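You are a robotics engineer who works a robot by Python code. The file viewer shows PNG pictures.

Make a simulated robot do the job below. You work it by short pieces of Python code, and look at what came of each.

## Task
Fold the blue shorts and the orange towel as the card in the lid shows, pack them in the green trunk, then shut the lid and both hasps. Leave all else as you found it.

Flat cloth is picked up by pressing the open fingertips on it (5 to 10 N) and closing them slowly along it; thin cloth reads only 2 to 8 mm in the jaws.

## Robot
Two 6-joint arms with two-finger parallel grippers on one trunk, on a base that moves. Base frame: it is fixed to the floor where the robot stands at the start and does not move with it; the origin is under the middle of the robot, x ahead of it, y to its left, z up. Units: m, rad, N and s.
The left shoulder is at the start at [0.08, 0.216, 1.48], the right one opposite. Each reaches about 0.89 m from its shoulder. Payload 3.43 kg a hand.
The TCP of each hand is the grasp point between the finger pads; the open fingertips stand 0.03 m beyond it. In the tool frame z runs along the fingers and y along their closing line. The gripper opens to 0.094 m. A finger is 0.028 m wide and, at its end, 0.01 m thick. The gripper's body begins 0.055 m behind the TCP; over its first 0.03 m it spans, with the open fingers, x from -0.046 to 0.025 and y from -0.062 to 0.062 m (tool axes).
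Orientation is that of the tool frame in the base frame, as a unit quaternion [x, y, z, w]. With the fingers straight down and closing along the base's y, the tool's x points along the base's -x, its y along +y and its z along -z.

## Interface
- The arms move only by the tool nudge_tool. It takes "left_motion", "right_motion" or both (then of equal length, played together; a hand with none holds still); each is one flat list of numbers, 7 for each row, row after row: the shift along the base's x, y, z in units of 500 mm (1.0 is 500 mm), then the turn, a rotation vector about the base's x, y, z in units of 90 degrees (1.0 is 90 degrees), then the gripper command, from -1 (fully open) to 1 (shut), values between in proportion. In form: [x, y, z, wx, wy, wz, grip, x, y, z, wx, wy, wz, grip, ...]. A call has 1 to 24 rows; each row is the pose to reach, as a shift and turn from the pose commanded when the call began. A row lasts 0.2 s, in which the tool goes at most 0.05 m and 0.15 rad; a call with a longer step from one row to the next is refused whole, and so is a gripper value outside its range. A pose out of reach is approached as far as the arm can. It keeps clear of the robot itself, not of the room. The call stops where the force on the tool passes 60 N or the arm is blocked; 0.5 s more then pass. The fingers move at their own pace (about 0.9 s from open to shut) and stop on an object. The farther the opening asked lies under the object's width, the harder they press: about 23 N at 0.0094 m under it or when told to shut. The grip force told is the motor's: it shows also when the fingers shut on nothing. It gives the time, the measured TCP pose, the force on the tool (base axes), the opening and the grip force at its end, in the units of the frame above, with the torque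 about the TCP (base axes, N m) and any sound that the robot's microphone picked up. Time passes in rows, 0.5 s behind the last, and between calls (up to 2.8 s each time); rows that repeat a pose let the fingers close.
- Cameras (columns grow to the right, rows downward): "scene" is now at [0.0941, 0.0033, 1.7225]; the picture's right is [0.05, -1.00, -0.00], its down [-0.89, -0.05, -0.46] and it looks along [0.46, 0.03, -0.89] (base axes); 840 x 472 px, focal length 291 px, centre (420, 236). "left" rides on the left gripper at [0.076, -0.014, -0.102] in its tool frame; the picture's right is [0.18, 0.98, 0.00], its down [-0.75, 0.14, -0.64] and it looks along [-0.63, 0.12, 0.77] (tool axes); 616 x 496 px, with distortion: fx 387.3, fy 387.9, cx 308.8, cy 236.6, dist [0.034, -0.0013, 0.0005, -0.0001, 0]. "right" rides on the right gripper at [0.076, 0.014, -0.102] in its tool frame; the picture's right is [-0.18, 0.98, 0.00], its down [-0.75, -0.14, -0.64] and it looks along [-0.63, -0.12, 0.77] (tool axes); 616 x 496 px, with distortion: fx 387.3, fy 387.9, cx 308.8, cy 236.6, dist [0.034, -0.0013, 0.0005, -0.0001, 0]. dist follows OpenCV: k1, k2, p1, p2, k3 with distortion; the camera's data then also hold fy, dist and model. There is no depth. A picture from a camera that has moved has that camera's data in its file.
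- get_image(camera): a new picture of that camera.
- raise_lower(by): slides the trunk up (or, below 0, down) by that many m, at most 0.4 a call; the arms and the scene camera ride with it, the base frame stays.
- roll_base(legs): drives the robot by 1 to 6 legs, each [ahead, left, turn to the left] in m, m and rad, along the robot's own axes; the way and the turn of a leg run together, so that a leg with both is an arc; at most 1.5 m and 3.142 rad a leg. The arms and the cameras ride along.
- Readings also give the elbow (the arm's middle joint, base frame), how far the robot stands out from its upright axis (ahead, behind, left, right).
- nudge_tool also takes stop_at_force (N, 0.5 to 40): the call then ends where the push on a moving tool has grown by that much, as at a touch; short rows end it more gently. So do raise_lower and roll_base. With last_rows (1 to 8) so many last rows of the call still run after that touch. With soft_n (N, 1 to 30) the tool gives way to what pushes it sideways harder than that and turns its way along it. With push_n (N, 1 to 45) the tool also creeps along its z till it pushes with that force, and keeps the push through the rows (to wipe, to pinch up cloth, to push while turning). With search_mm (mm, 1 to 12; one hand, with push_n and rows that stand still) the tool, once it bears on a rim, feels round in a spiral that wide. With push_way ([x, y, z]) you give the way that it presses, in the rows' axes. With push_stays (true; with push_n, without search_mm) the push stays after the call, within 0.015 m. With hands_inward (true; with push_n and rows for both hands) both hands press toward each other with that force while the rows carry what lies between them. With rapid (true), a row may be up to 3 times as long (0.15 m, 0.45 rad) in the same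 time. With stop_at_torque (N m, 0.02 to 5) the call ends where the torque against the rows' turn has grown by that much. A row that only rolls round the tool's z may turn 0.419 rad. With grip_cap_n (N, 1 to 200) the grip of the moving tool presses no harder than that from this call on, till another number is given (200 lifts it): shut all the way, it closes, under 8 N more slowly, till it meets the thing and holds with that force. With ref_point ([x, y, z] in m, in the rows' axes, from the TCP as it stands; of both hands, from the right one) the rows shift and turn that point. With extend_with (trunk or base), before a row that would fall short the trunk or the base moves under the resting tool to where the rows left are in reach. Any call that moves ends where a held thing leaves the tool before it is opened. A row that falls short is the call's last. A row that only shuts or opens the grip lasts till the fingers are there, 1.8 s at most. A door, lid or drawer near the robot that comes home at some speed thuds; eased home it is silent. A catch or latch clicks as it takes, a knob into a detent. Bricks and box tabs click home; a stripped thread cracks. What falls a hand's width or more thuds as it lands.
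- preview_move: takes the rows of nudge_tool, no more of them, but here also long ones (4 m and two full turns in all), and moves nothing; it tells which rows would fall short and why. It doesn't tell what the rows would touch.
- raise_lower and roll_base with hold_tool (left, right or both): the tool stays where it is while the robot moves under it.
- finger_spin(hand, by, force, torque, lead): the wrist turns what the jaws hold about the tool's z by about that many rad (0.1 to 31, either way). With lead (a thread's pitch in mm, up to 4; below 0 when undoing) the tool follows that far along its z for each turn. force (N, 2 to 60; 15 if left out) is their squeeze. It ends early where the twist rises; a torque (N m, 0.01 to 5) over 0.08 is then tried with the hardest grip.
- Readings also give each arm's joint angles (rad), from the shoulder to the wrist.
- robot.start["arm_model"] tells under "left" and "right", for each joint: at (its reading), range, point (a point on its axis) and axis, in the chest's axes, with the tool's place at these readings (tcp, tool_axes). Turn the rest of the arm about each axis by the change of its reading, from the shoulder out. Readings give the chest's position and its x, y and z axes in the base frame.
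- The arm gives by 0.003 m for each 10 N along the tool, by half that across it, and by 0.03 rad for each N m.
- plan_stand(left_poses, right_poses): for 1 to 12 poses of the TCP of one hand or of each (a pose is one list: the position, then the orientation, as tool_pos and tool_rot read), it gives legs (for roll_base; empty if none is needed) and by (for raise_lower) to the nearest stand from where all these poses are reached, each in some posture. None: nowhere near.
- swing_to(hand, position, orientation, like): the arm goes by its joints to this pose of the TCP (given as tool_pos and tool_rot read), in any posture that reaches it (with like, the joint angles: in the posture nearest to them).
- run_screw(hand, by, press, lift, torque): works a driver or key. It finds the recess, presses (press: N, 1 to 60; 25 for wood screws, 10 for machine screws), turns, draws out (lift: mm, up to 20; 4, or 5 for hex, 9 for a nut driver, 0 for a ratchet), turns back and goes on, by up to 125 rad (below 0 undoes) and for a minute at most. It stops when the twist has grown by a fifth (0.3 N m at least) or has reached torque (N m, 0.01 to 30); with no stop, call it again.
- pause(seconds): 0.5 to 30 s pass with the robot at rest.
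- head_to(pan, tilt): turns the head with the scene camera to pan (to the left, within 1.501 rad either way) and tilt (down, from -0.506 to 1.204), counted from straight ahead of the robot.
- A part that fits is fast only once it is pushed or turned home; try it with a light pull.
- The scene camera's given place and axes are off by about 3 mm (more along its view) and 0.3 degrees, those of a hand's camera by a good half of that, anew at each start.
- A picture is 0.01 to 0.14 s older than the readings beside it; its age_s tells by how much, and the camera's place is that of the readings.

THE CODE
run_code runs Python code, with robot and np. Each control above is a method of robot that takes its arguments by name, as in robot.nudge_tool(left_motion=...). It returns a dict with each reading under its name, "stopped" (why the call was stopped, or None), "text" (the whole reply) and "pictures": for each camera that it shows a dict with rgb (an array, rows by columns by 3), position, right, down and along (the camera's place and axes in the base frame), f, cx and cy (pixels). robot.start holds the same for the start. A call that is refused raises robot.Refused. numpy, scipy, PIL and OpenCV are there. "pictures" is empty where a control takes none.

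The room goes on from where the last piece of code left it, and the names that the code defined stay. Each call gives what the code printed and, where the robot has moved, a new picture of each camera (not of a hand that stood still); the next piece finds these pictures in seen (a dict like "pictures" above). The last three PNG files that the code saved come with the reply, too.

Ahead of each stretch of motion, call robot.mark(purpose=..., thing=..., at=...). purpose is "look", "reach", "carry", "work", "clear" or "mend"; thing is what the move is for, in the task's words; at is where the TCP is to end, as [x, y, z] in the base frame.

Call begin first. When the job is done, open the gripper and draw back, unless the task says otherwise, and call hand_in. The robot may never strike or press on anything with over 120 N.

Request:
begin()

```text
The code runs in /workdir/runs/start0.
time: 0.0
left_tool_pos: [0.4608, -0.0037, 0.9876]
left_tool_rot: [0.0, 1.0, 0.0, -0.001]
left_wrist_force: [0.0, 0.0, 0.0]
left_wrist_torque: [0.0, 0.0, 0.0]
left_gripper_width: 0.094
left_gripper_force: 0.0
left_joint angles: [-0.524, 0.248, 0.0, 1.614, 0.0, -1.862, 0.524]
left_elbow: [0.188, 0.153, 1.137]
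right_tool_pos: [0.3621, -0.3601, 1.0128]
right_tool_rot: [0.0, 1.0, -0.001, 0.001]
right_wrist_force: [0.0, 0.0, 0.0]
right_wrist_torque: [0.0, 0.0, 0.0]
right_gripper_width: 0.094
right_gripper_force: 0.0
right_joint angles: [0.473, -0.065, 0.0, 2.079, 0.0, -2.011, -0.473]
right_elbow: [0.092, -0.222, 1.116]
trunk travel left (down, up): [-0.811, 0.029]
robot x, y, heading: [0.0021, -0.005, 0.004]
stands out: [0.51, 0.34, 0.32, 0.42]
chest position: [0.0003, -0.0001, 1.4796]
chest axes: [[1.0, 0.0, -0.0002], [0.0, 1.0, 0.0001], [0.0002, -0.0001, 1.0]]
head pan, tilt: [0.054, 1.089]
at 0 s; pictures: scene, right, left
```

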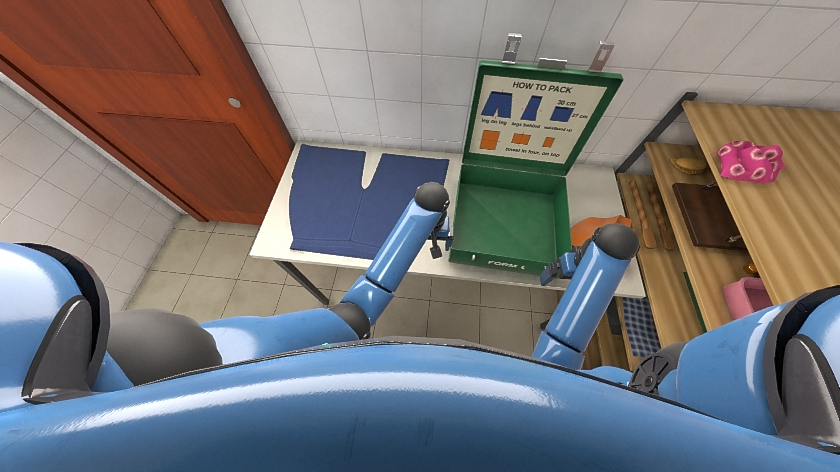

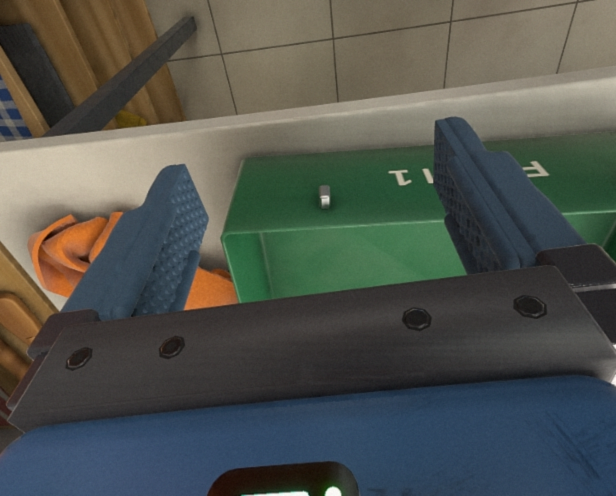

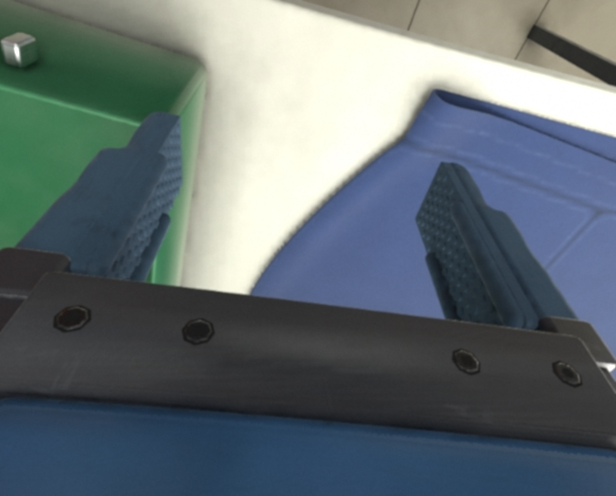

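```python
from PIL import Image
import cv2, pprint
s=robot.start
print({k:(v if k!='pictures' else None) for k,v in s.items() if k not in('text',)})
P=s['pictures']
for k,p in P.items():
    print(k,{a:b for a,b in p.items() if a!='rgb'})
def crop(img,x0,y0,x1,y1,sc,name):
    im=Image.fromarray(img[y0:y1,x0:x1]).resize(((x1-x0)*sc,(y1-y0)*sc),Image.LANCZOS); im.save(name)
crop(P['scene']['rgb'],450,20,650,190,6,'card.png')
crop(P['scene']['rgb'],230,120,670,320,3,'table.png')
```

```text
{'stopped': None, 'time': 0.0, 'left_tool_pos': [0.4608, -0.0037, 0.9876], 'left_tool_rot': [0.0, 1.0, 0.0, -0.001], 'left_wrist_force': [0.0, 0.0, 0.0], 'left_wrist_torque': [0.0, 0.0, 0.0], 'left_gripper_width': 0.094, 'left_gripper_force': 0.0, 'left_joint angles': [-0.524, 0.248, 0.0, 1.614, 0.0, -1.862, 0.524], 'left_elbow': [0.188, 0.153, 1.137], 'right_tool_pos': [0.3621, -0.3601, 1.0128], 'right_tool_rot': [0.0, 1.0, -0.001, 0.001], 'right_wrist_force': [0.0, 0.0, 0.0], 'right_wrist_torque': [0.0, 0.0, 0.0], 'right_gripper_width': 0.094, 'right_gripper_force': 0.0, 'right_joint angles': [0.473, -0.065, 0.0, 2.079, 0.0, -2.011, -0.473], 'right_elbow': [0.092, -0.222, 1.116], 'trunk travel left (down, up)': [-0.811, 0.029], 'robot x, y, heading': [0.0021, -0.005, 0.004], 'stands out': [0.51, 0.34, 0.32, 0.42], 'chest position': [0.0003, -0.0001, 1.4796], 'chest axes': [[1.0, 0.0, -0.0002], [0.0, 1.0, 0.0001], [0.0002, -0.0001, 1.0]], 'head pan, tilt': [0.054, 1.089], 'pictures': None, 'arm_model': {'left': {'at': [-0.5229, 0.24731, 0.0, 1.61373, -0.00035, -1.86209, 0.52325], 'range': [[-1.8675, 1.8675], [-1.15192, 2.16421], [0.0, 0.0], [0.03491, 2.56563], [-2.86234, 2.86234], [-2.00713, 2.00713], [-3.00197, 3.00197]], 'point': [[0.0797, 0.2157, 0.1021], [0.0797, 0.2157, 0.0002],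 [0.1028, 0.2024, -0.1052], [0.1878, 0.1535, -0.3421], [0.2813, 0.0996, -0.3485], [0.4606, -0.0038, -0.2866], [0.4605, -0.0037, -0.3566]], 'axis': [[-0.0002, 0.0001, 1.0], [-0.4994, -0.8664, 0.0], [0.0, 0.0, 0.0], [-0.4994, -0.8664, 0.0], [-0.8301, 0.4784, -0.2864], [-0.4993, -0.8664, -0.0003], [0.0006, -0.0007, 1.0]], 'slides': [False, False, False, False, False, False, False], 'tcp': [0.4604, -0.0036, -0.4916], 'tool_axes': [[-1.0, -0.0005, 0.0006], [-0.0005, 1.0, 0.0007], [-0.0006, 0.0007, -1.0]]}, 'right': {'at': [0.47316, -0.06545, 0.0, 2.07834, -0.00052, -2.00975, -0.47316], 'range': [[-1.8675, 1.8675], [-1.15192, 2.16421], [0.0, 0.0], [0.03491, 2.56563], [-2.86234, 2.86234], [-2.00713, 2.00713], [-3.00197, 3.00197]], 'point': [[0.0797, -0.2155, 0.1021], [0.0797, -0.2155, 0.0002], [0.0734, -0.2123, -0.1083], [0.0916, -0.2216, -0.3638], [0.1874, -0.2707, -0.3538], [0.3612, -0.3596, -0.2614], [0.3613, -0.3597, -0.3314]], 'axis': [[0.0002, -0.0001, -1.0], [-0.4557, -0.8901, 0.0], [0.0, 0.0, 0.0], [-0.4557, -0.8901, 0.0], [0.8045, -0.4118, 0.428], [-0.4559, -0.89, 0.0004], [0.0027, -0.0019, -1.0]], 'slides': [False, False, False, False, False, False, False], 'tcp': [0.3617, -0.36, -0.4664], 'tool_axes': [[-1.0, 0.0001, -0.0027], [0.0001, 1.0, -0.0019], [0.0027, -0.0019, -1.0]]}}}
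scene {'position': array([0.0941, 0.0033, 1.7225]), 'right': array([ 5.450e-02, -9.985e-01, -1.000e-04]), 'down': array([-0.8851, -0.0483, -0.4629]), 'along': array([ 0.4622,  0.0253, -0.8864]), 'f': 290.6, 'cx': 420.0, 'cy': 236.0, 'age_s': 0.102}
right {'position': array([ 0.2857, -0.3465,  1.1157]), 'right': array([1.849e-01, 9.828e-01, 1.000e-04]), 'down': array([ 0.752 , -0.1416,  0.6437]), 'along': array([ 0.6326, -0.1189, -0.7653]), 'f': 387.3, 'cx': 308.8, 'cy': 236.6, 'fy': 387.9, 'dist': array([ 0.034 , -0.0013,  0.0005, -0.0001,  0.    ]), 'model': 'radial', 'age_s': 0.104}
left {'position': array([ 0.3842, -0.0181,  1.091 ]), 'right': array([-0.184 ,  0.9829,  0.0027]), 'down': array([0.7543, 0.1395, 0.6415]), 'along': array([ 0.6301,  0.12  , -0.7671]), 'f': 387.3, 'cx': 308.8, 'cy': 236.6, 'fy': 387.9, 'dist': array([ 0.034 , -0.0013,  0.0005, -0.0001,  0.    ]), 'model': 'radial', 'age_s': 0.093}
at 0 s; pictures: card.png, table.png
```

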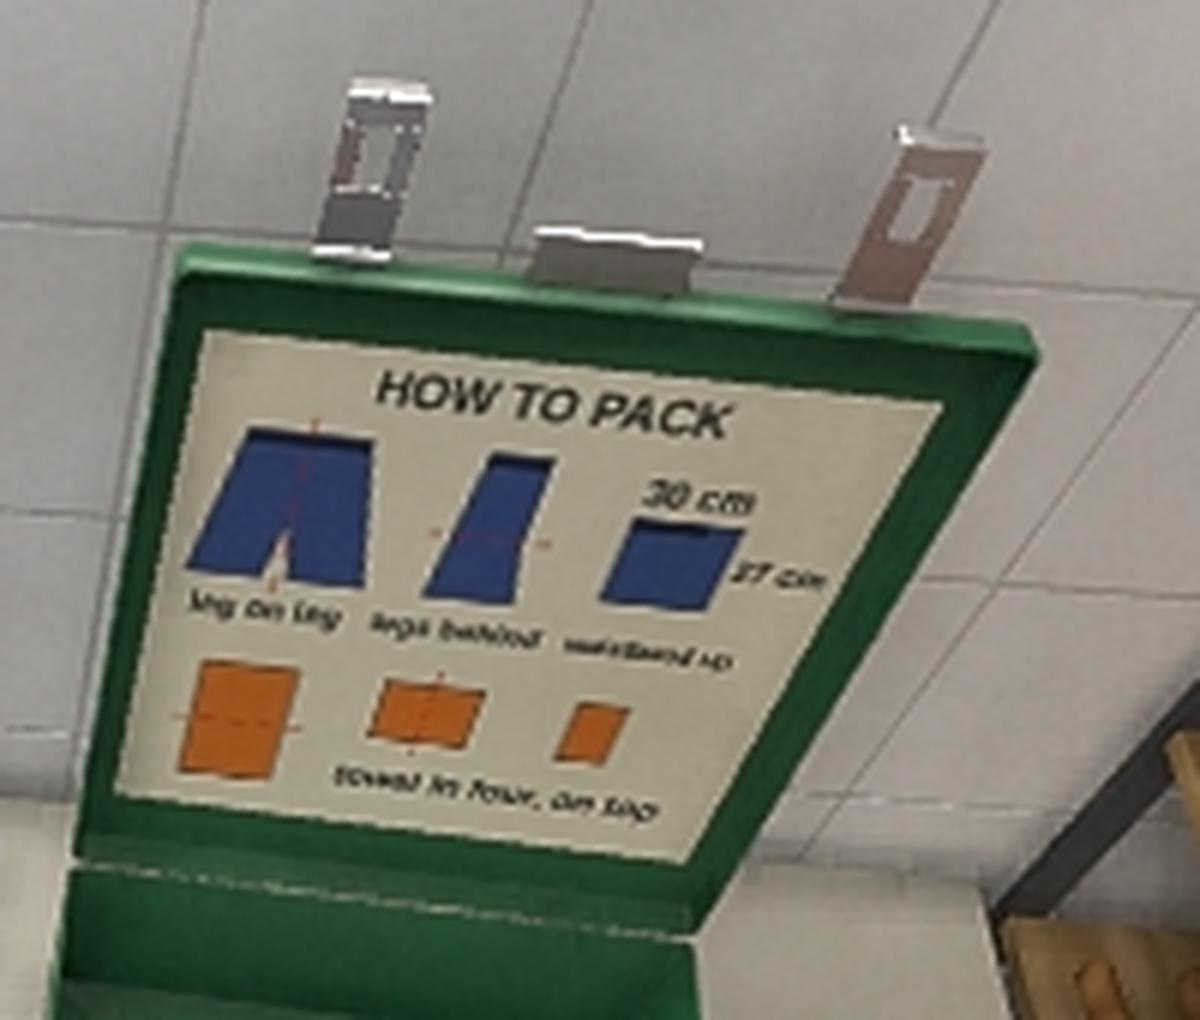

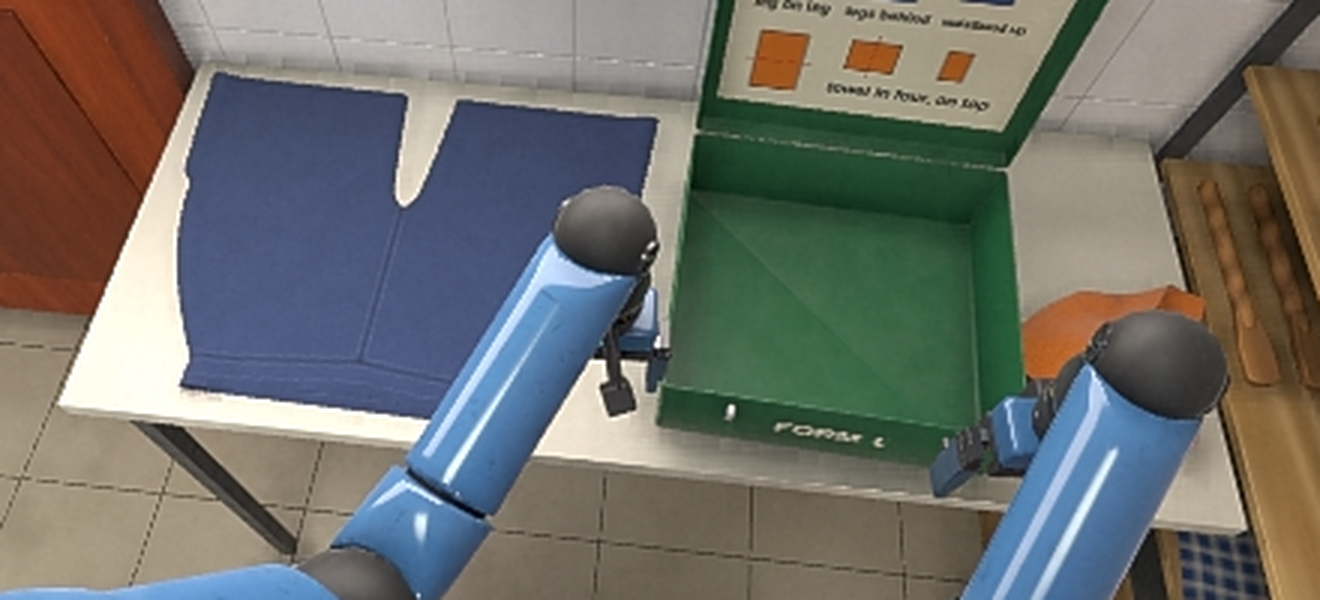

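```python
from scipy.spatial.transform import Rotation as R
def ray(p,u,v):
    if 'dist' in p:
        K=np.array([[p['f'],0,p['cx']],[0,p['fy'],p['cy']],[0,0,1.]])
        x,y=cv2.undistortPoints(np.array([[[u,v]]],float),K,np.array(p['dist'],float))[0,0]
    else:
        x=(u-p['cx'])/p['f']; y=(v-p['cy'])/p['f']
    d=np.array(p['along'])+x*np.array(p['right'])+y*np.array(p['down'])
    return np.array(p['position'],float),d/np.linalg.norm(d)
def onz(p,u,v,z):
    o,d=ray(p,u,v); return o+d*(z-o[2])/d[2]
def onx(p,u,v,x):
    o,d=ray(p,u,v); return o+d*(x-o[0])/d[0]
def tri(*obs):
    A=np.zeros((3,3));b=np.zeros(3);rs=[]
    for p,u,v in obs:
        o,d=ray(p,u,v);M=np.eye(3)-np.outer(d,d);A+=M;b+=M@o;rs.append((o,M))
    X=np.linalg.solve(A,b)
    return X,[float(np.linalg.norm(M@(X-o))) for o,M in rs]
def proj(p,X):
    X=np.atleast_2d(np.array(X,float))-np.array(p['position'])
    x=X@np.array(p['right']);y=X@np.array(p['down']);z=X@np.array(p['along'])
    x=x/z;y=y/z
    if 'dist' in p:
        k1,k2,p1,p2,k3=p['dist'];r2=x*x+y*y;k=1+k1*r2+k2*r2*r2+k3*r2**3
        x,y=x*k+2*p1*x*y+p2*(r2+2*x*x),y*k+p1*(r2+2*y*y)+2*p2*x*y
        return np.c_[p['f']*x+p['cx'],p['fy']*y+p['cy']]
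    return np.c_[p['f']*x+p['cx'],p['f']*y+p['cy']]
np.set_printoptions(precision=4,suppress=True)
def gcrop(img,x0,y0,x1,y1,sc,name,step=10):
    im=cv2.resize(img[y0:y1,x0:x1],None,fx=sc,fy=sc,interpolation=cv2.INTER_CUBIC).copy()
    for x in range((x0//step+1)*step,x1,step):
        X=int((x-x0+.5)*sc); cv2.line(im,(X,0),(X,8),(255,255,0),1)
        if x%(2*step)==0: cv2.putText(im,str(x),(X-12,20),0,.4,(255,0,255),1)
    for y in range((y0//step+1)*step,y1,step):
        Y=int((y-y0+.5)*sc); cv2.line(im,(0,Y),(8,Y),(255,255,0),1)
        if y%(2*step)==0: cv2.putText(im,str(y),(10,Y+4),0,.4,(255,0,255),1)
    Image.fromarray(im).save(name)
gcrop(P['scene']['rgb'],430,140,660,310,6,'a.png')
gcrop(P['scene']['rgb'],240,130,470,300,6,'b.png')
crop(P['right']['rgb'],0,60,616,330,2,'c.png')
```

```text
at 0 s; pictures: a.png, b.png, c.png
```

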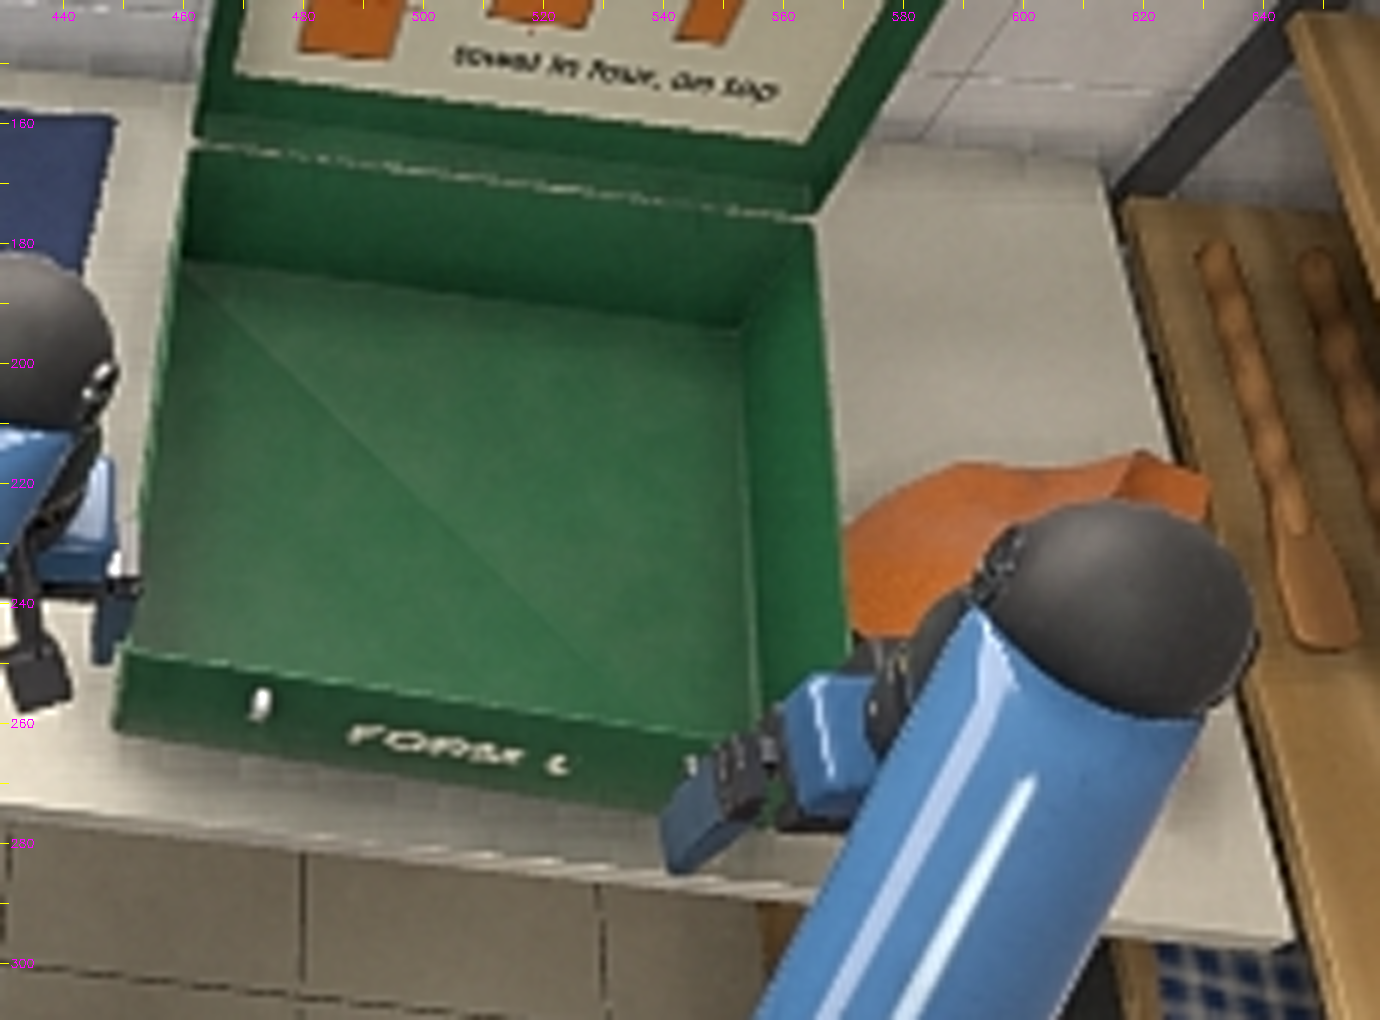

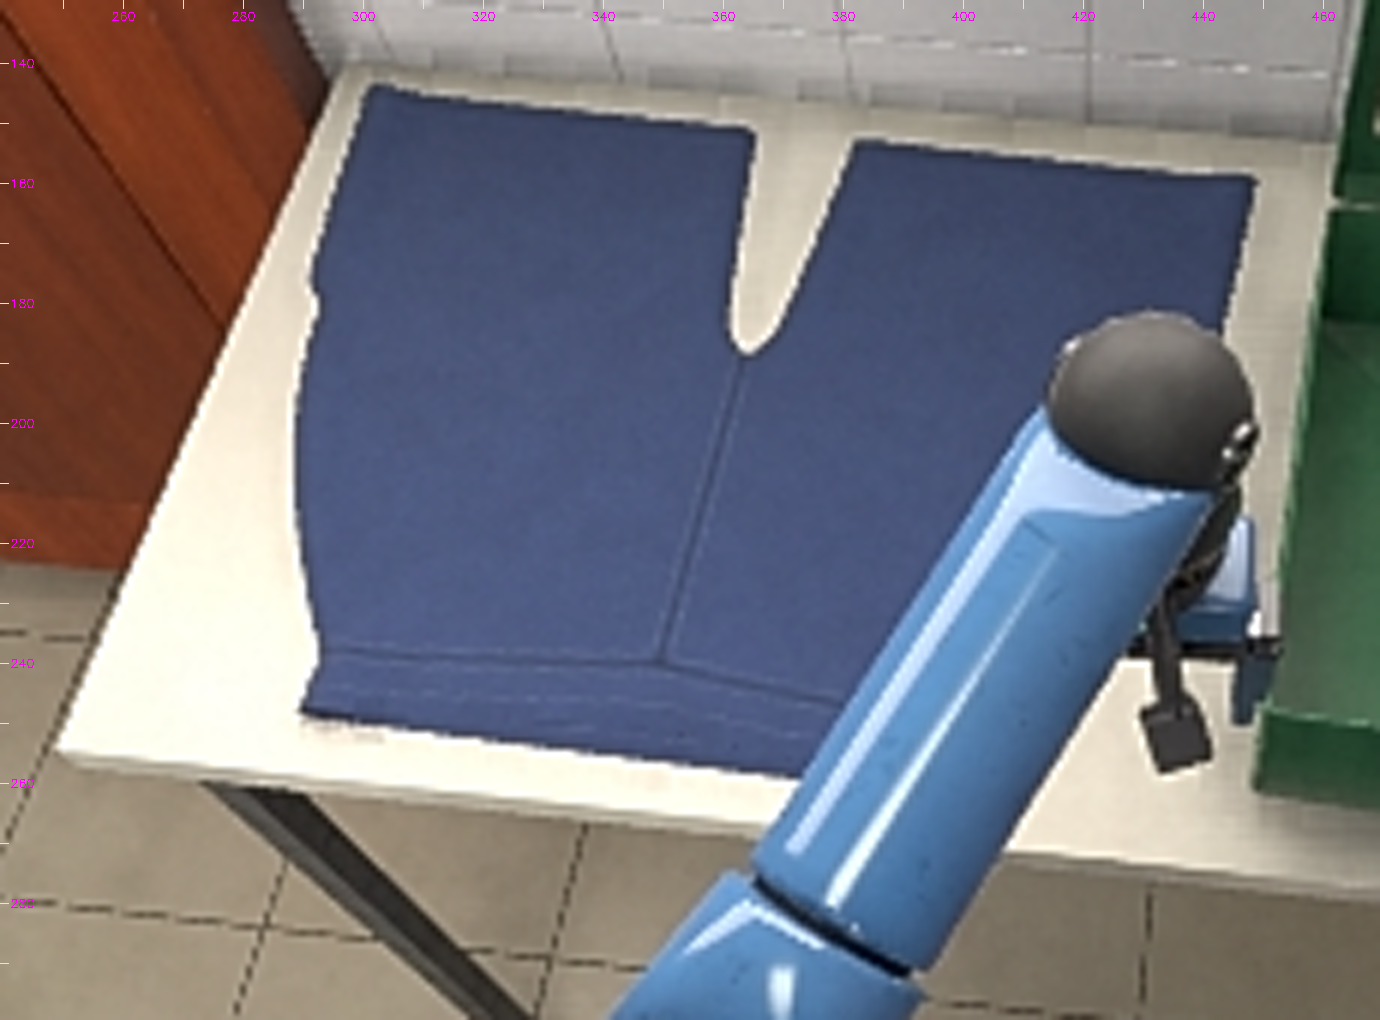

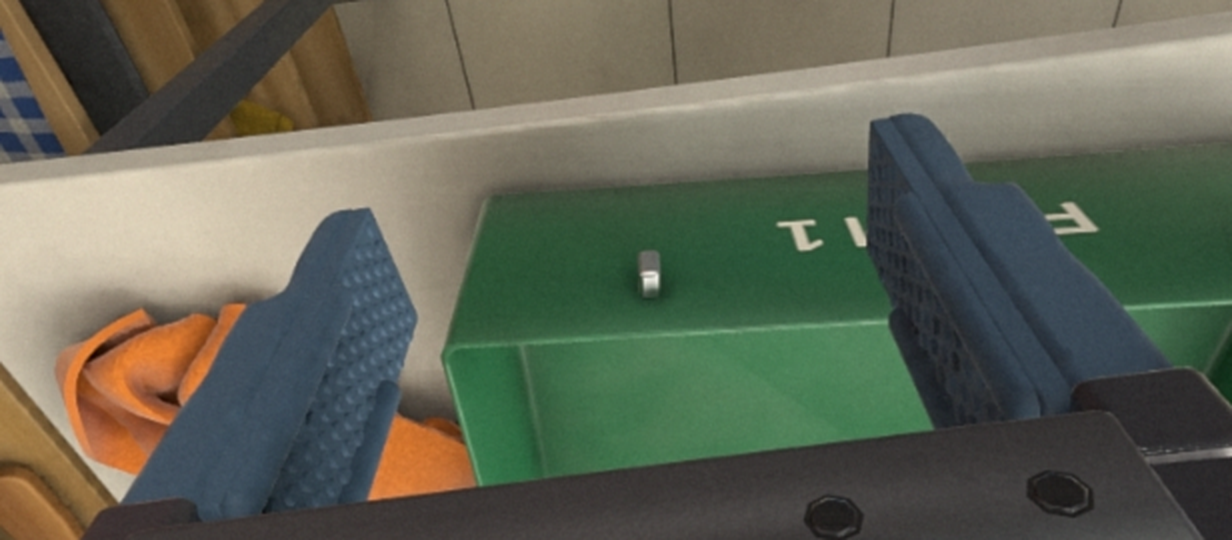

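```python
S,L,Rr=P['scene'],P['left'],P['right']
print('FL bottom',tri((S,448.3,260.8),(L,205,68)))
print('L staple',tri((S,472.7,256.5),(L,20,48)))
print('R staple',tri((S,544.8,266.7),(Rr,324.5,197)))
for z in (0.74,0.75,0.76):
    print(z)
    for n,(u,v) in dict(tFL=(249,254),tBL=(297,140),tBR=(613,166.5),tFR=(645,295),legL_out=(301,143.5),legL_in=(365,151),legR_in=(382,153),legR_out=(448.5,159),crotch=(364,189),wL=(289.5,248),wC=(350,239.5)).items():
        print(' ',n,onz(S,u,v,z))
    print('  wR',onz(L,436,90,z),'FLb',onz(L,205,68,z),'FRb',onz(Rr,244,159,z),'edge',onz(Rr,300,118,z),onz(L,400,35,z))
```

```text
FL bottom (array([ 0.4769, -0.0709,  0.8179]), [0.00020145603800661915, 0.00020145603800650932])
L staple (array([ 0.4604, -0.1395,  0.8953]), [0.0021661519641670585, 0.0021661519641671205])
R staple (array([ 0.4477, -0.3653,  0.8777]), [0.0006071884142631384, 0.0006071884142629567])
0.74
  tFL [0.4971 0.6581 0.74  ]
  tBL [1.074  0.6247 0.74  ]
  tBR [ 0.9934 -0.7899  0.74  ]
  tFR [ 0.4195 -0.7559  0.74  ]
  legL_out [1.0535 0.601  0.74  ]
  legL_in [1.024  0.3021 0.74  ]
  legR_in [1.0163 0.2243 0.74  ]
  legR_out [ 0.9972 -0.0737  0.74  ]
  crotch [0.8143 0.2763 0.74  ]
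  wL [0.5294 0.5151 0.74  ]
  wC [0.577  0.2955 0.74  ]
  wR [0.4843 0.1172 0.74  ] FLb [ 0.5031 -0.0858  0.74  ] FRb [ 0.4755 -0.4536  0.74  ] edge [ 0.4416 -0.3848  0.74  ] [0.4479 0.0707 0.74  ]
0.75
  tFL [0.493  0.6515 0.75  ]
  tBL [1.0641 0.6184 0.75  ]
  tBR [ 0.9843 -0.7818  0.75  ]
  tFR [ 0.4162 -0.7482  0.75  ]
  legL_out [1.0437 0.5949 0.75  ]
  legL_in [1.0145 0.2991 0.75  ]
  legR_in [1.0069 0.2221 0.75  ]
  legR_out [ 0.9881 -0.0729  0.75  ]
  crotch [0.807  0.2736 0.75  ]
  wL [0.525  0.5099 0.75  ]
  wC [0.5721 0.2925 0.75  ]
  wR [0.4815 0.1133 0.75  ] FLb [ 0.4997 -0.0839  0.75  ] FRb [ 0.4705 -0.4507  0.75  ] edge [ 0.4375 -0.3838  0.75  ] [0.4461 0.0681 0.75  ]
0.76
  tFL [0.4889 0.6448 0.76  ]
  tBL [1.0541 0.6121 0.76  ]
  tBR [ 0.9751 -0.7738  0.76  ]
  tFR [ 0.4128 -0.7404  0.76  ]
  legL_out [1.0339 0.5888 0.76  ]
  legL_in [1.0051 0.296  0.76  ]
  legR_in [0.9975 0.2198 0.76  ]
  legR_out [ 0.9789 -0.0721  0.76  ]
  crotch [0.7996 0.2708 0.76  ]
  wL [0.5205 0.5047 0.76  ]
  wC [0.5672 0.2895 0.76  ]
  wR [0.4786 0.1095 0.76  ] FLb [ 0.4963 -0.0819  0.76  ] FRb [ 0.4654 -0.4479  0.76  ] edge [ 0.4333 -0.3827  0.76  ] [0.4443 0.0656 0.76  ]
at 0 s; pictures: none, as the robot has not moved
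```

```python
for z in (0.79,0.80,0.81,0.82):
    print(z)
    for n,(u,v) in dict(tFL=(249,254),tBL=(297,140),tBR=(613,166.5),tFR=(645,295),legL_out=(301,143.5),legL_in=(365,151),legR_in=(382,153),legR_out=(448.5,159),crotch=(364,189),wL=(289.5,248),wC=(350,239.5),e1=(440,274.2),e2=(520,282.5)).items():
        print(' ',n,onz(S,u,v,z))
    print('  wR',onz(L,436,90,z),'FLb',onz(L,205,68,z),onz(S,448.3,260.8,z),'FRb',onz(Rr,244,159,z),'edge',onz(Rr,300,114,z),onz(L,400,33,z))
def topview(p,z,x0,x1,y0,y1,res=0.001,name=None,grid=0.05):
    # image up = +x, image left = +y
    xs=np.arange(x1,x0,-res);ys=np.arange(y1,y0,-res)
    X,Y=np.meshgrid(xs,ys,indexing='ij')
    pts=np.c_[X.ravel(),Y.ravel(),np.full(X.size,z)]
    uv=proj(p,pts).reshape(X.shape+(2,)).astype(np.float32)
    dep=((pts-np.array(p['position']))@np.array(p['along'])).reshape(X.shape)
    uv[dep<0.02]=-100
    im=cv2.remap(p['rgb'],uv[...,0],uv[...,1],cv2.INTER_CUBIC)
    if grid:
        ov=im.copy()
        for x in np.arange(np.ceil(x0/grid)*grid,x1,grid):
            r=int(round((x1-x)/res));cv2.line(ov,(0,r),(im.shape[1],r),(255,255,0),1)
        for y in np.arange(np.ceil(y0/grid)*grid,y1,grid):
            c=int(round((y1-y)/res));cv2.line(ov,(c,0),(c,im.shape[0]),(255,255,0),1)
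        im=cv2.addWeighted(im,.75,ov,.25,0)
        for x in np.arange(np.ceil(x0/grid)*grid,x1,grid):
            r=int(round((x1-x)/res));cv2.putText(im,'%.2f'%x,(2,r+4),0,.4,(255,0,255),1)
        for y in np.arange(np.ceil(y0/grid)*grid,y1,grid):
            c=int(round((y1-y)/res));cv2.putText(im,'%.2f'%y,(c-16,12),0,.4,(255,0,255),1)
    if name: Image.fromarray(im).save(name)
    return im
_=topview(S,0.81,0.3,1.1,-0.8,0.7,0.001,'top.png')
```

```text
0.79
  tFL [0.4766 0.6248 0.79  ]
  tBL [1.0242 0.5931 0.79  ]
  tBR [ 0.9476 -0.7495  0.79  ]
  tFR [ 0.4029 -0.7172  0.79  ]
  legL_out [1.0046 0.5706 0.79  ]
  legL_in [0.9767 0.2869 0.79  ]
  legR_in [0.9693 0.2131 0.79  ]
  legR_out [ 0.9513 -0.0697  0.79  ]
  crotch [0.7776 0.2625 0.79  ]
  wL [0.5073 0.4891 0.79  ]
  wC [0.5524 0.2806 0.79  ]
  e1 [ 0.4383 -0.0457  0.79  ]
  e2 [ 0.4235 -0.3132  0.79  ]
  wR [0.4701 0.0979 0.79  ] FLb [ 0.4861 -0.0761  0.79  ] [ 0.4889 -0.0733  0.79  ] FRb [ 0.4503 -0.4393  0.79  ] edge [ 0.4174 -0.379   0.79  ] [0.4376 0.0576 0.79  ]
0.8
  tFL [0.4725 0.6182 0.8   ]
  tBL [1.0142 0.5868 0.8   ]
  tBR [ 0.9385 -0.7415  0.8   ]
  tFR [ 0.3996 -0.7095  0.8   ]
  legL_out [0.9949 0.5645 0.8   ]
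  legL_in [0.9672 0.2839 0.8   ]
  legR_in [0.96   0.2108 0.8   ]
  legR_out [ 0.9421 -0.069   0.8   ]
  crotch [0.7703 0.2597 0.8   ]
  wL [0.5028 0.4839 0.8   ]
  wC [0.5475 0.2776 0.8   ]
  e1 [ 0.4346 -0.0452  0.8   ]
  e2 [ 0.42   -0.3098  0.8   ]
  wR [0.4672 0.094  0.8   ] FLb [ 0.4828 -0.0742  0.8   ] [ 0.4846 -0.0725  0.8   ] FRb [ 0.4452 -0.4365  0.8   ] edge [ 0.4133 -0.378   0.8   ] [0.4359 0.0551 0.8   ]
0.81
  tFL [0.4684 0.6115 0.81  ]
  tBL [1.0042 0.5804 0.81  ]
  tBR [ 0.9293 -0.7334  0.81  ]
  tFR [ 0.3963 -0.7018  0.81  ]
  legL_out [0.9851 0.5584 0.81  ]
  legL_in [0.9577 0.2808 0.81  ]
  legR_in [0.9506 0.2086 0.81  ]
  legR_out [ 0.9329 -0.0682  0.81  ]
  crotch [0.763  0.2569 0.81  ]
  wL [0.4984 0.4787 0.81  ]
  wC [0.5426 0.2746 0.81  ]
  e1 [ 0.4309 -0.0446  0.81  ]
  e2 [ 0.4165 -0.3064  0.81  ]
  wR [0.4644 0.0902 0.81  ] FLb [ 0.4794 -0.0723  0.81  ] [ 0.4804 -0.0717  0.81  ] FRb [ 0.4401 -0.4336  0.81  ] edge [ 0.4093 -0.377   0.81  ] [0.4341 0.0526 0.81  ]
0.82
  tFL [0.4643 0.6048 0.82  ]
  tBL [0.9942 0.5741 0.82  ]
  tBR [ 0.9202 -0.7253  0.82  ]
  tFR [ 0.393  -0.6941  0.82  ]
  legL_out [0.9754 0.5523 0.82  ]
  legL_in [0.9483 0.2778 0.82  ]
  legR_in [0.9412 0.2063 0.82  ]
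  legR_out [ 0.9237 -0.0674  0.82  ]
  crotch [0.7556 0.2541 0.82  ]
  wL [0.494  0.4735 0.82  ]
  wC [0.5377 0.2717 0.82  ]
  e1 [ 0.4272 -0.0441  0.82  ]
  e2 [ 0.4129 -0.303   0.82  ]
  wR [0.4615 0.0863 0.82  ] FLb [ 0.476  -0.0704  0.82  ] [ 0.4762 -0.0708  0.82  ] FRb [ 0.4351 -0.4308  0.82  ] edge [ 0.4053 -0.376   0.82  ] [0.4323 0.0501 0.82  ]
at 0 s; pictures: top.png
```

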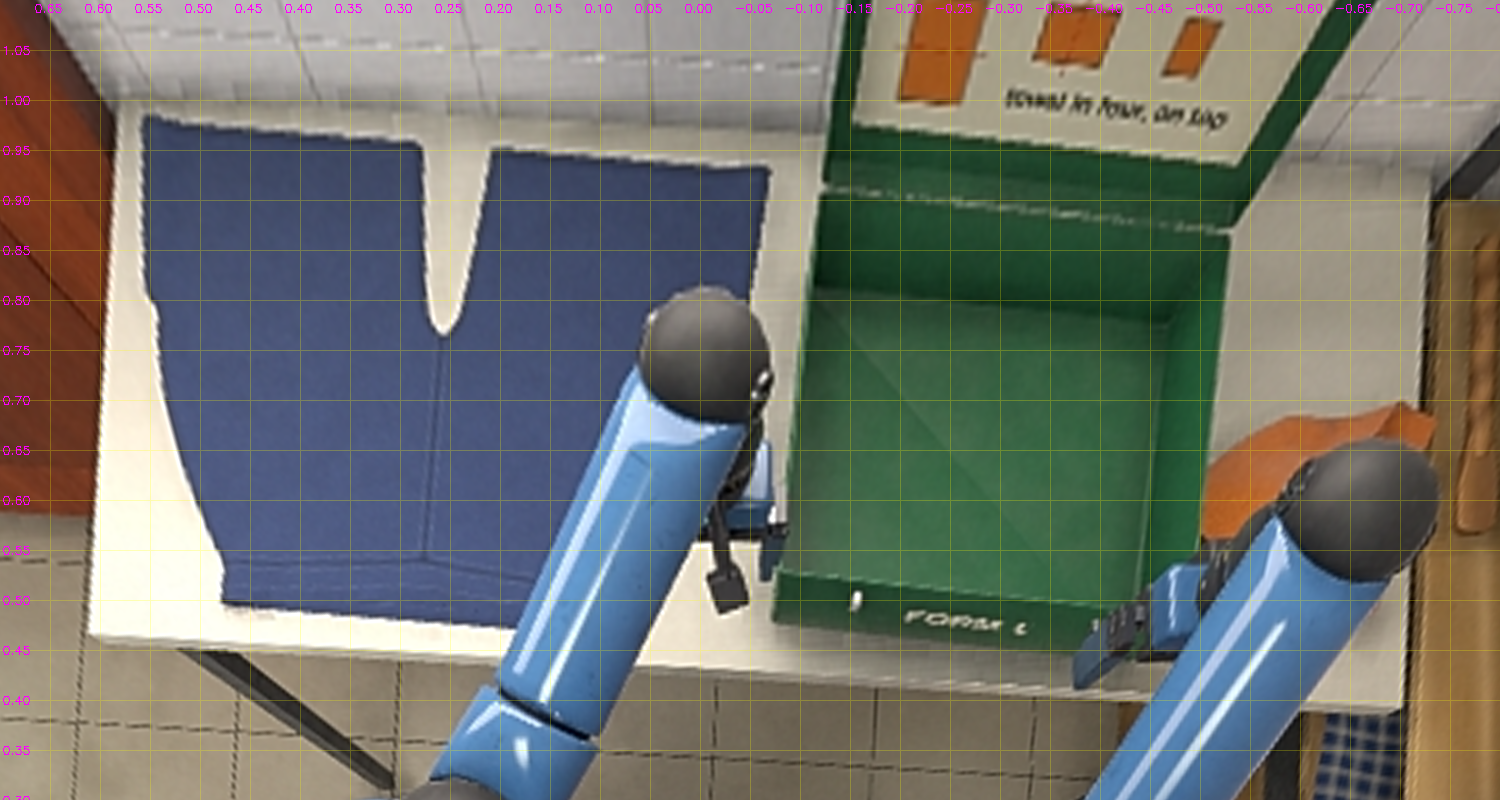

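```python
ims=[robot.get_image(camera='scene') for i in range(6)]
print(ims[0].keys())
pp=[i['pictures']['scene'] for i in ims]
avg=np.mean([p['rgb'].astype(float) for p in pp],0)
print([p['position'] for p in pp][:2], ims[-1].get('time'))
src=np.float32([[483.5,74.6],[607,86.8],[563.8,163.3],[468.7,151.7]])
W,H=1200,1000
M=cv2.getPerspectiveTransform(src,np.float32([[0,0],[W,0],[W,H],[0,H]]))
im=cv2.warpPerspective(avg,M,(W,H),flags=cv2.INTER_LANCZOS4)
bl=cv2.GaussianBlur(im,(0,0),7);im=np.clip(im*1.8-bl*.8,0,255)
Image.fromarray(im.astype(np.uint8)).save('card2.png')
```

```text
dict_keys(['stopped', 'text', 'taken', 'pictures'])
[array([0.0941, 0.0033, 1.7225]), array([0.0941, 0.0033, 1.7225])] None
at 0 s; pictures: card2.png
```

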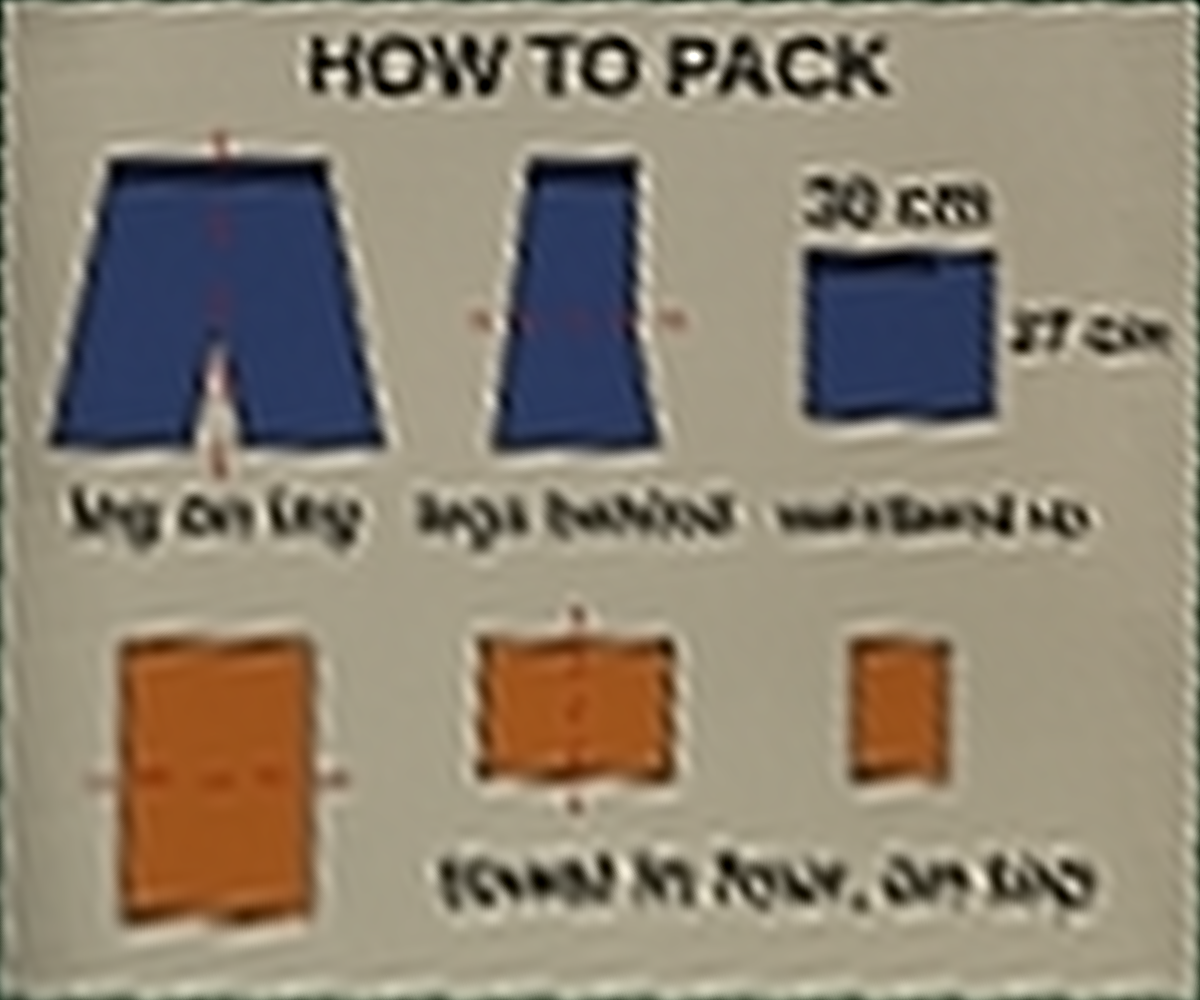

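```python
AM=robot.start['arm_model']
J=[0,1,3,4,5,6]
def rotm(a,t):
    a=np.asarray(a,float);K=np.array([[0,-a[2],a[1]],[a[2],0,-a[0]],[-a[1],a[0],0]])
    return np.eye(3)+np.sin(t)*K+(1-np.cos(t))*K@K
MD={}
for h in('left','right'):
    m=AM[h]
    ax=[np.array(a,float)/(np.linalg.norm(a) or 1) for a in m['axis']]
    MD[h]=dict(at=np.array(m['at']),rng=np.array(m['range']),pt=np.array(m['point']),ax=ax,tcp=np.array(m['tcp']),Rt=R.from_matrix(np.array(m['tool_axes']).T).as_matrix())
def fk(h,q):
    m=MD[h];Rm=np.eye(3);t=np.zeros(3);pts=[];axs=[]
    for j in range(7):
        p=Rm@m['pt'][j]+t;pts.append(p);axs.append(Rm@m['ax'][j])
        if j==2: continue
        Rj=rotm(m['ax'][j],q[j]-m['at'][j])
        t=t+Rm@(m['pt'][j]-Rj@m['pt'][j]);Rm=Rm@Rj
    return Rm@m['tcp']+t,Rm@m['Rt'],np.array(pts),np.array(axs)
def ik(h,p,Rt,q0,it=60):
    q=np.array(q0,float);m=MD[h]
    for i in range(it):
        pp,RR,pts,axs=fk(h,q)
        e=np.r_[p-pp,0.3*R.from_matrix(Rt@RR.T).as_rotvec()]
        if np.linalg.norm(e)<2e-4:break
        Jm=np.array([np.r_[np.cross(axs[j],pp-pts[j]),0.3*axs[j]] for j in J]).T
        dq=Jm.T@np.linalg.solve(Jm@Jm.T+1e-4*np.eye(6),e)
        dq*=min(1,0.4/np.abs(dq).max())
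        q[J]+=dq;q=np.clip(q,m['rng'][:,0],m['rng'][:,1])
    return q,np.linalg.norm(e)
def Rz(a):return rotm([0,0,1],a)
def Rx(a):return rotm([1,0,0],a)
def Ry(a):return rotm([0,1,0],a)
R0=np.diag([-1.,1,-1])
def ori(yaw=0,pitch=0,roll=0):
    # degrees. yaw about z; pitch>0 leans fingers forward (about closing line); roll>0 swings fingers to the left (about yawed x)
    return Rz(np.radians(yaw))@Rx(np.radians(roll))@Ry(-np.radians(pitch))@R0
def segd(a,b,c,d):
    t=np.linspace(0,1,9)[:,None];A=a+(b-a)*t
    v=d-c;s=np.clip((A-c)@v/(v@v+1e-12),0,1)[:,None]
    return np.linalg.norm(A-(c+s*v),axis=1).min()
def caps(h,q,st):
    p,Rm,pts,_=fk(h,q);B=Rz(st[2]);o=np.array([st[0],st[1],st[3]])
    w=lambda x:B@x+o
    T=lambda x:w(p+Rm@np.array(x))
    cy=-0.014 if h=='left' else 0.014
    return [('upper',w(pts[1]),w(pts[3]),.06),('fore',w(pts[3]),w(pts[5]),.048),('wrist',w(pts[5]),T([0,0,-.11]),.045),('body',T([-.01,-.04,-.075]),T([-.01,.04,-.075]),.033),('cam',T([.03,cy,-.11]),T([.078,cy,-.108]),.022),('fing',T([0,0,-.05]),T([0,0,.01]),.02)]
def solve(h,p,Rt,st,q0):
    B=Rz(st[2]);o=np.array([st[0],st[1],st[3]])
    return ik(h,B.T@(np.array(p)-o),B.T@Rt,q0)
def armgap(ql,qr,st):
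    return min((segd(a[1],a[2],b[1],b[2])-a[3]-b[3],a[0],b[0]) for a in caps('left',ql,st) for b in caps('right',qr,st))
def margin(h,q):
    r=MD[h]['rng'];return np.min(np.minimum(q-r[:,0],r[:,1]-q)[J])
ZT=0.81
Wc=np.array([0.481,0.2845,0]);ang=np.radians(-4.8);U=Rz(ang)[:,0];V=Rz(ang)[:,1]
def SH(u,v,z=0):return Wc+u*U+v*V+np.array([0,0,ZT+z])
def tip2tcp(p,Rm):return np.array(p)-0.03*Rm[:,2]
res=[]
for far in('left','right'):
  near='right' if far=='left' else 'left'
  for by in(0.1,0.2,0.3,0.4):
   for hd in(-0.35,-0.06,0.25):
    for cz in(1.25,1.33):
     st=(0.21+0.055*(by-0.0)-0.01,by,hd,cz);qs={h:MD[h]['at'].copy() for h in MD};worst=0;gap=(9,);mg=9
     for th in np.linspace(0,np.pi,7):
        Rf=ori(-4.8,40,0);Rn=ori(-4.8,10,0)
        qs[far],e1=solve(far,tip2tcp(SH(.43,.28*np.cos(th),.2*np.sin(th)),Rf),Rf,st,qs[far])
        qs[near],e2=solve(near,tip2tcp(SH(.03,.165*np.cos(th),.12*np.sin(th)),Rn),Rn,st,qs[near])
        worst=max(worst,e1,e2);gap=min(gap,armgap(qs['left'],qs['right'],st));mg=min(mg,margin(far,qs[far]),margin(near,qs[near]))
     res.append((far,st,round(worst,3),gap,round(mg,2)))
for r in res:
    if r[2]<0.03:print(r)
```

```text
at 0 s; pictures: none, as the robot has not moved
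```

```python
for r in sorted(res,key=lambda r:r[2])[:20]:print(r)
for h in MD:
    p,Rm,pts,_=fk(h,MD[h]['at']);print(p,np.linalg.norm(pts[3]-pts[1]),np.linalg.norm(pts[5]-pts[3]),np.linalg.norm(p-pts[5]))
```

```text
('right', (0.22199999999999998, 0.4, 0.25, 1.33), np.float64(0.045), (np.float64(-0.10482922093102287), 'fore', 'upper'), np.float64(0.0))
('left', (0.211, 0.2, -0.35, 1.33), np.float64(0.05), (np.float64(-0.09902447173846579), 'upper', 'fore'), np.float64(0.0))
('left', (0.2055, 0.1, -0.06, 1.33), np.float64(0.052), (np.float64(-0.08938425516302217), 'upper', 'fore'), np.float64(0.0))
('right', (0.21649999999999997, 0.3, 0.25, 1.33), np.float64(0.066), (np.float64(-0.05676260720696607), 'fore', 'upper'), np.float64(0.0))
('left', (0.21649999999999997, 0.3, -0.35, 1.33), np.float64(0.07), (np.float64(-0.05575437684777916), 'upper', 'fore'), np.float64(0.0))
('right', (0.22199999999999998, 0.4, -0.06, 1.33), np.float64(0.073), (np.float64(-0.08399520455083082), 'wrist', 'upper'), np.float64(0.0))
('left', (0.2055, 0.1, 0.25, 1.33), np.float64(0.076), (np.float64(-0.08379999943689165), 'upper', 'fore'), np.float64(0.0))
('left', (0.211, 0.2, -0.06, 1.33), np.float64(0.076), (np.float64(-0.08875218997259368), 'upper', 'wrist'), np.float64(0.0))
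('left', (0.21649999999999997, 0.3, -0.06, 1.33), np.float64(0.088), (np.float64(-0.041960224879694336), 'fore', 'body'), np.float64(0.0))
('right', (0.211, 0.2, 0.25, 1.33), np.float64(0.089), (np.float64(0.007086962903186875), 'body', 'upper'), np.float64(0.0))
('left', (0.22199999999999998, 0.4, -0.35, 1.33), np.float64(0.096), (np.float64(0.004695566896104453), 'upper', 'body'), np.float64(0.0))
('right', (0.22199999999999998, 0.4, -0.35, 1.33), np.float64(0.097), (np.float64(-0.07268693171067245), 'fore', 'upper'), np.float64(0.0))
('left', (0.211, 0.2, 0.25, 1.33), np.float64(0.102), (np.float64(-0.072019427210303), 'upper', 'fore'), np.float64(0.0))
('left', (0.2055, 0.1, -0.35, 1.25), np.float64(0.12), (np.float64(-0.09204756327034119), 'upper', 'fore'), np.float64(0.0))
('left', (0.21649999999999997, 0.3, 0.25, 1.33), np.float64(0.121), (np.float64(-0.02930189862065055), 'fore', 'body'), np.float64(0.0))
('right', (0.211, 0.2, -0.06, 1.33), np.float64(0.135), (np.float64(0.015365492519322288), 'body', 'fore'), np.float64(0.0))
('left', (0.22199999999999998, 0.4, -0.06, 1.33), np.float64(0.143), (np.float64(0.010857293832344073), 'fore', 'body'), np.float64(0.0))
('right', (0.22199999999999998, 0.4, 0.25, 1.25), np.float64(0.159), (np.float64(-0.09264949949187001), 'fore', 'upper'), np.float64(0.0))
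('right', (0.2055, 0.1, 0.25, 1.33), np.float64(0.161), (np.float64(0.06106284279835074), 'body', 'fore'), np.float64(0.0))
('left', (0.2055, 0.1, -0.06, 1.25), np.float64(0.162), (np.float64(-0.0943496714711474), 'upper', 'fore'), np.float64(0.0))
[ 0.4604 -0.0036 -0.4916] 0.36431269535935745 0.31975518760451727 0.20500019512185833
[ 0.3617 -0.36   -0.4664] 0.36424554904624434 0.31970911779303385 0.20500099999756094
at 0 s; pictures: none, as the robot has not moved
```

```python
# closed form IK. zero-config geometry
GEO={}
for h in MD:
    p,Rm,pts,axs=fk(h,np.zeros(7))
    GEO[h]=(p,Rm,pts,axs)
    print(h,p,Rm.round(2).tolist(),pts.round(3).tolist(),axs.round(2).tolist())
```

```text
left [ 0.0798  0.2157 -0.8848] [[-1.0, -0.0, 0.0], [-0.0, 1.0, -0.0], [-0.0, -0.0, -1.0]] [[0.08, 0.216, 0.102], [0.08, 0.216, 0.0], [0.08, 0.216, -0.109], [0.117, 0.216, -0.362], [0.08, 0.216, -0.464], [0.08, 0.216, -0.68], [0.08, 0.216, -0.75]] [[-0.0, 0.0, 1.0], [0.0, -1.0, 0.0], [0.0, 0.0, 0.0], [0.0, -1.0, 0.0], [-0.0, 0.0, 1.0], [0.0, -1.0, 0.0], [-0.0, 0.0, 1.0]]
right [ 0.0798 -0.2157 -0.8847] [[-1.0, -0.0, 0.0], [-0.0, 1.0, -0.0], [-0.0, -0.0, -1.0]] [[0.08, -0.216, 0.102], [0.08, -0.216, 0.0], [0.08, -0.216, -0.109], [0.117, -0.216, -0.362], [0.08, -0.216, -0.464], [0.08, -0.216, -0.68], [0.08, -0.216, -0.75]] [[0.0, -0.0, -1.0], [-0.0, -1.0, 0.0], [0.0, 0.0, 0.0], [-0.0, -1.0, 0.0], [0.0, -0.0, -1.0], [-0.0, -1.0, 0.0], [0.0, -0.0, -1.0]]
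at 0 s; pictures: none, as the robot has not moved
```

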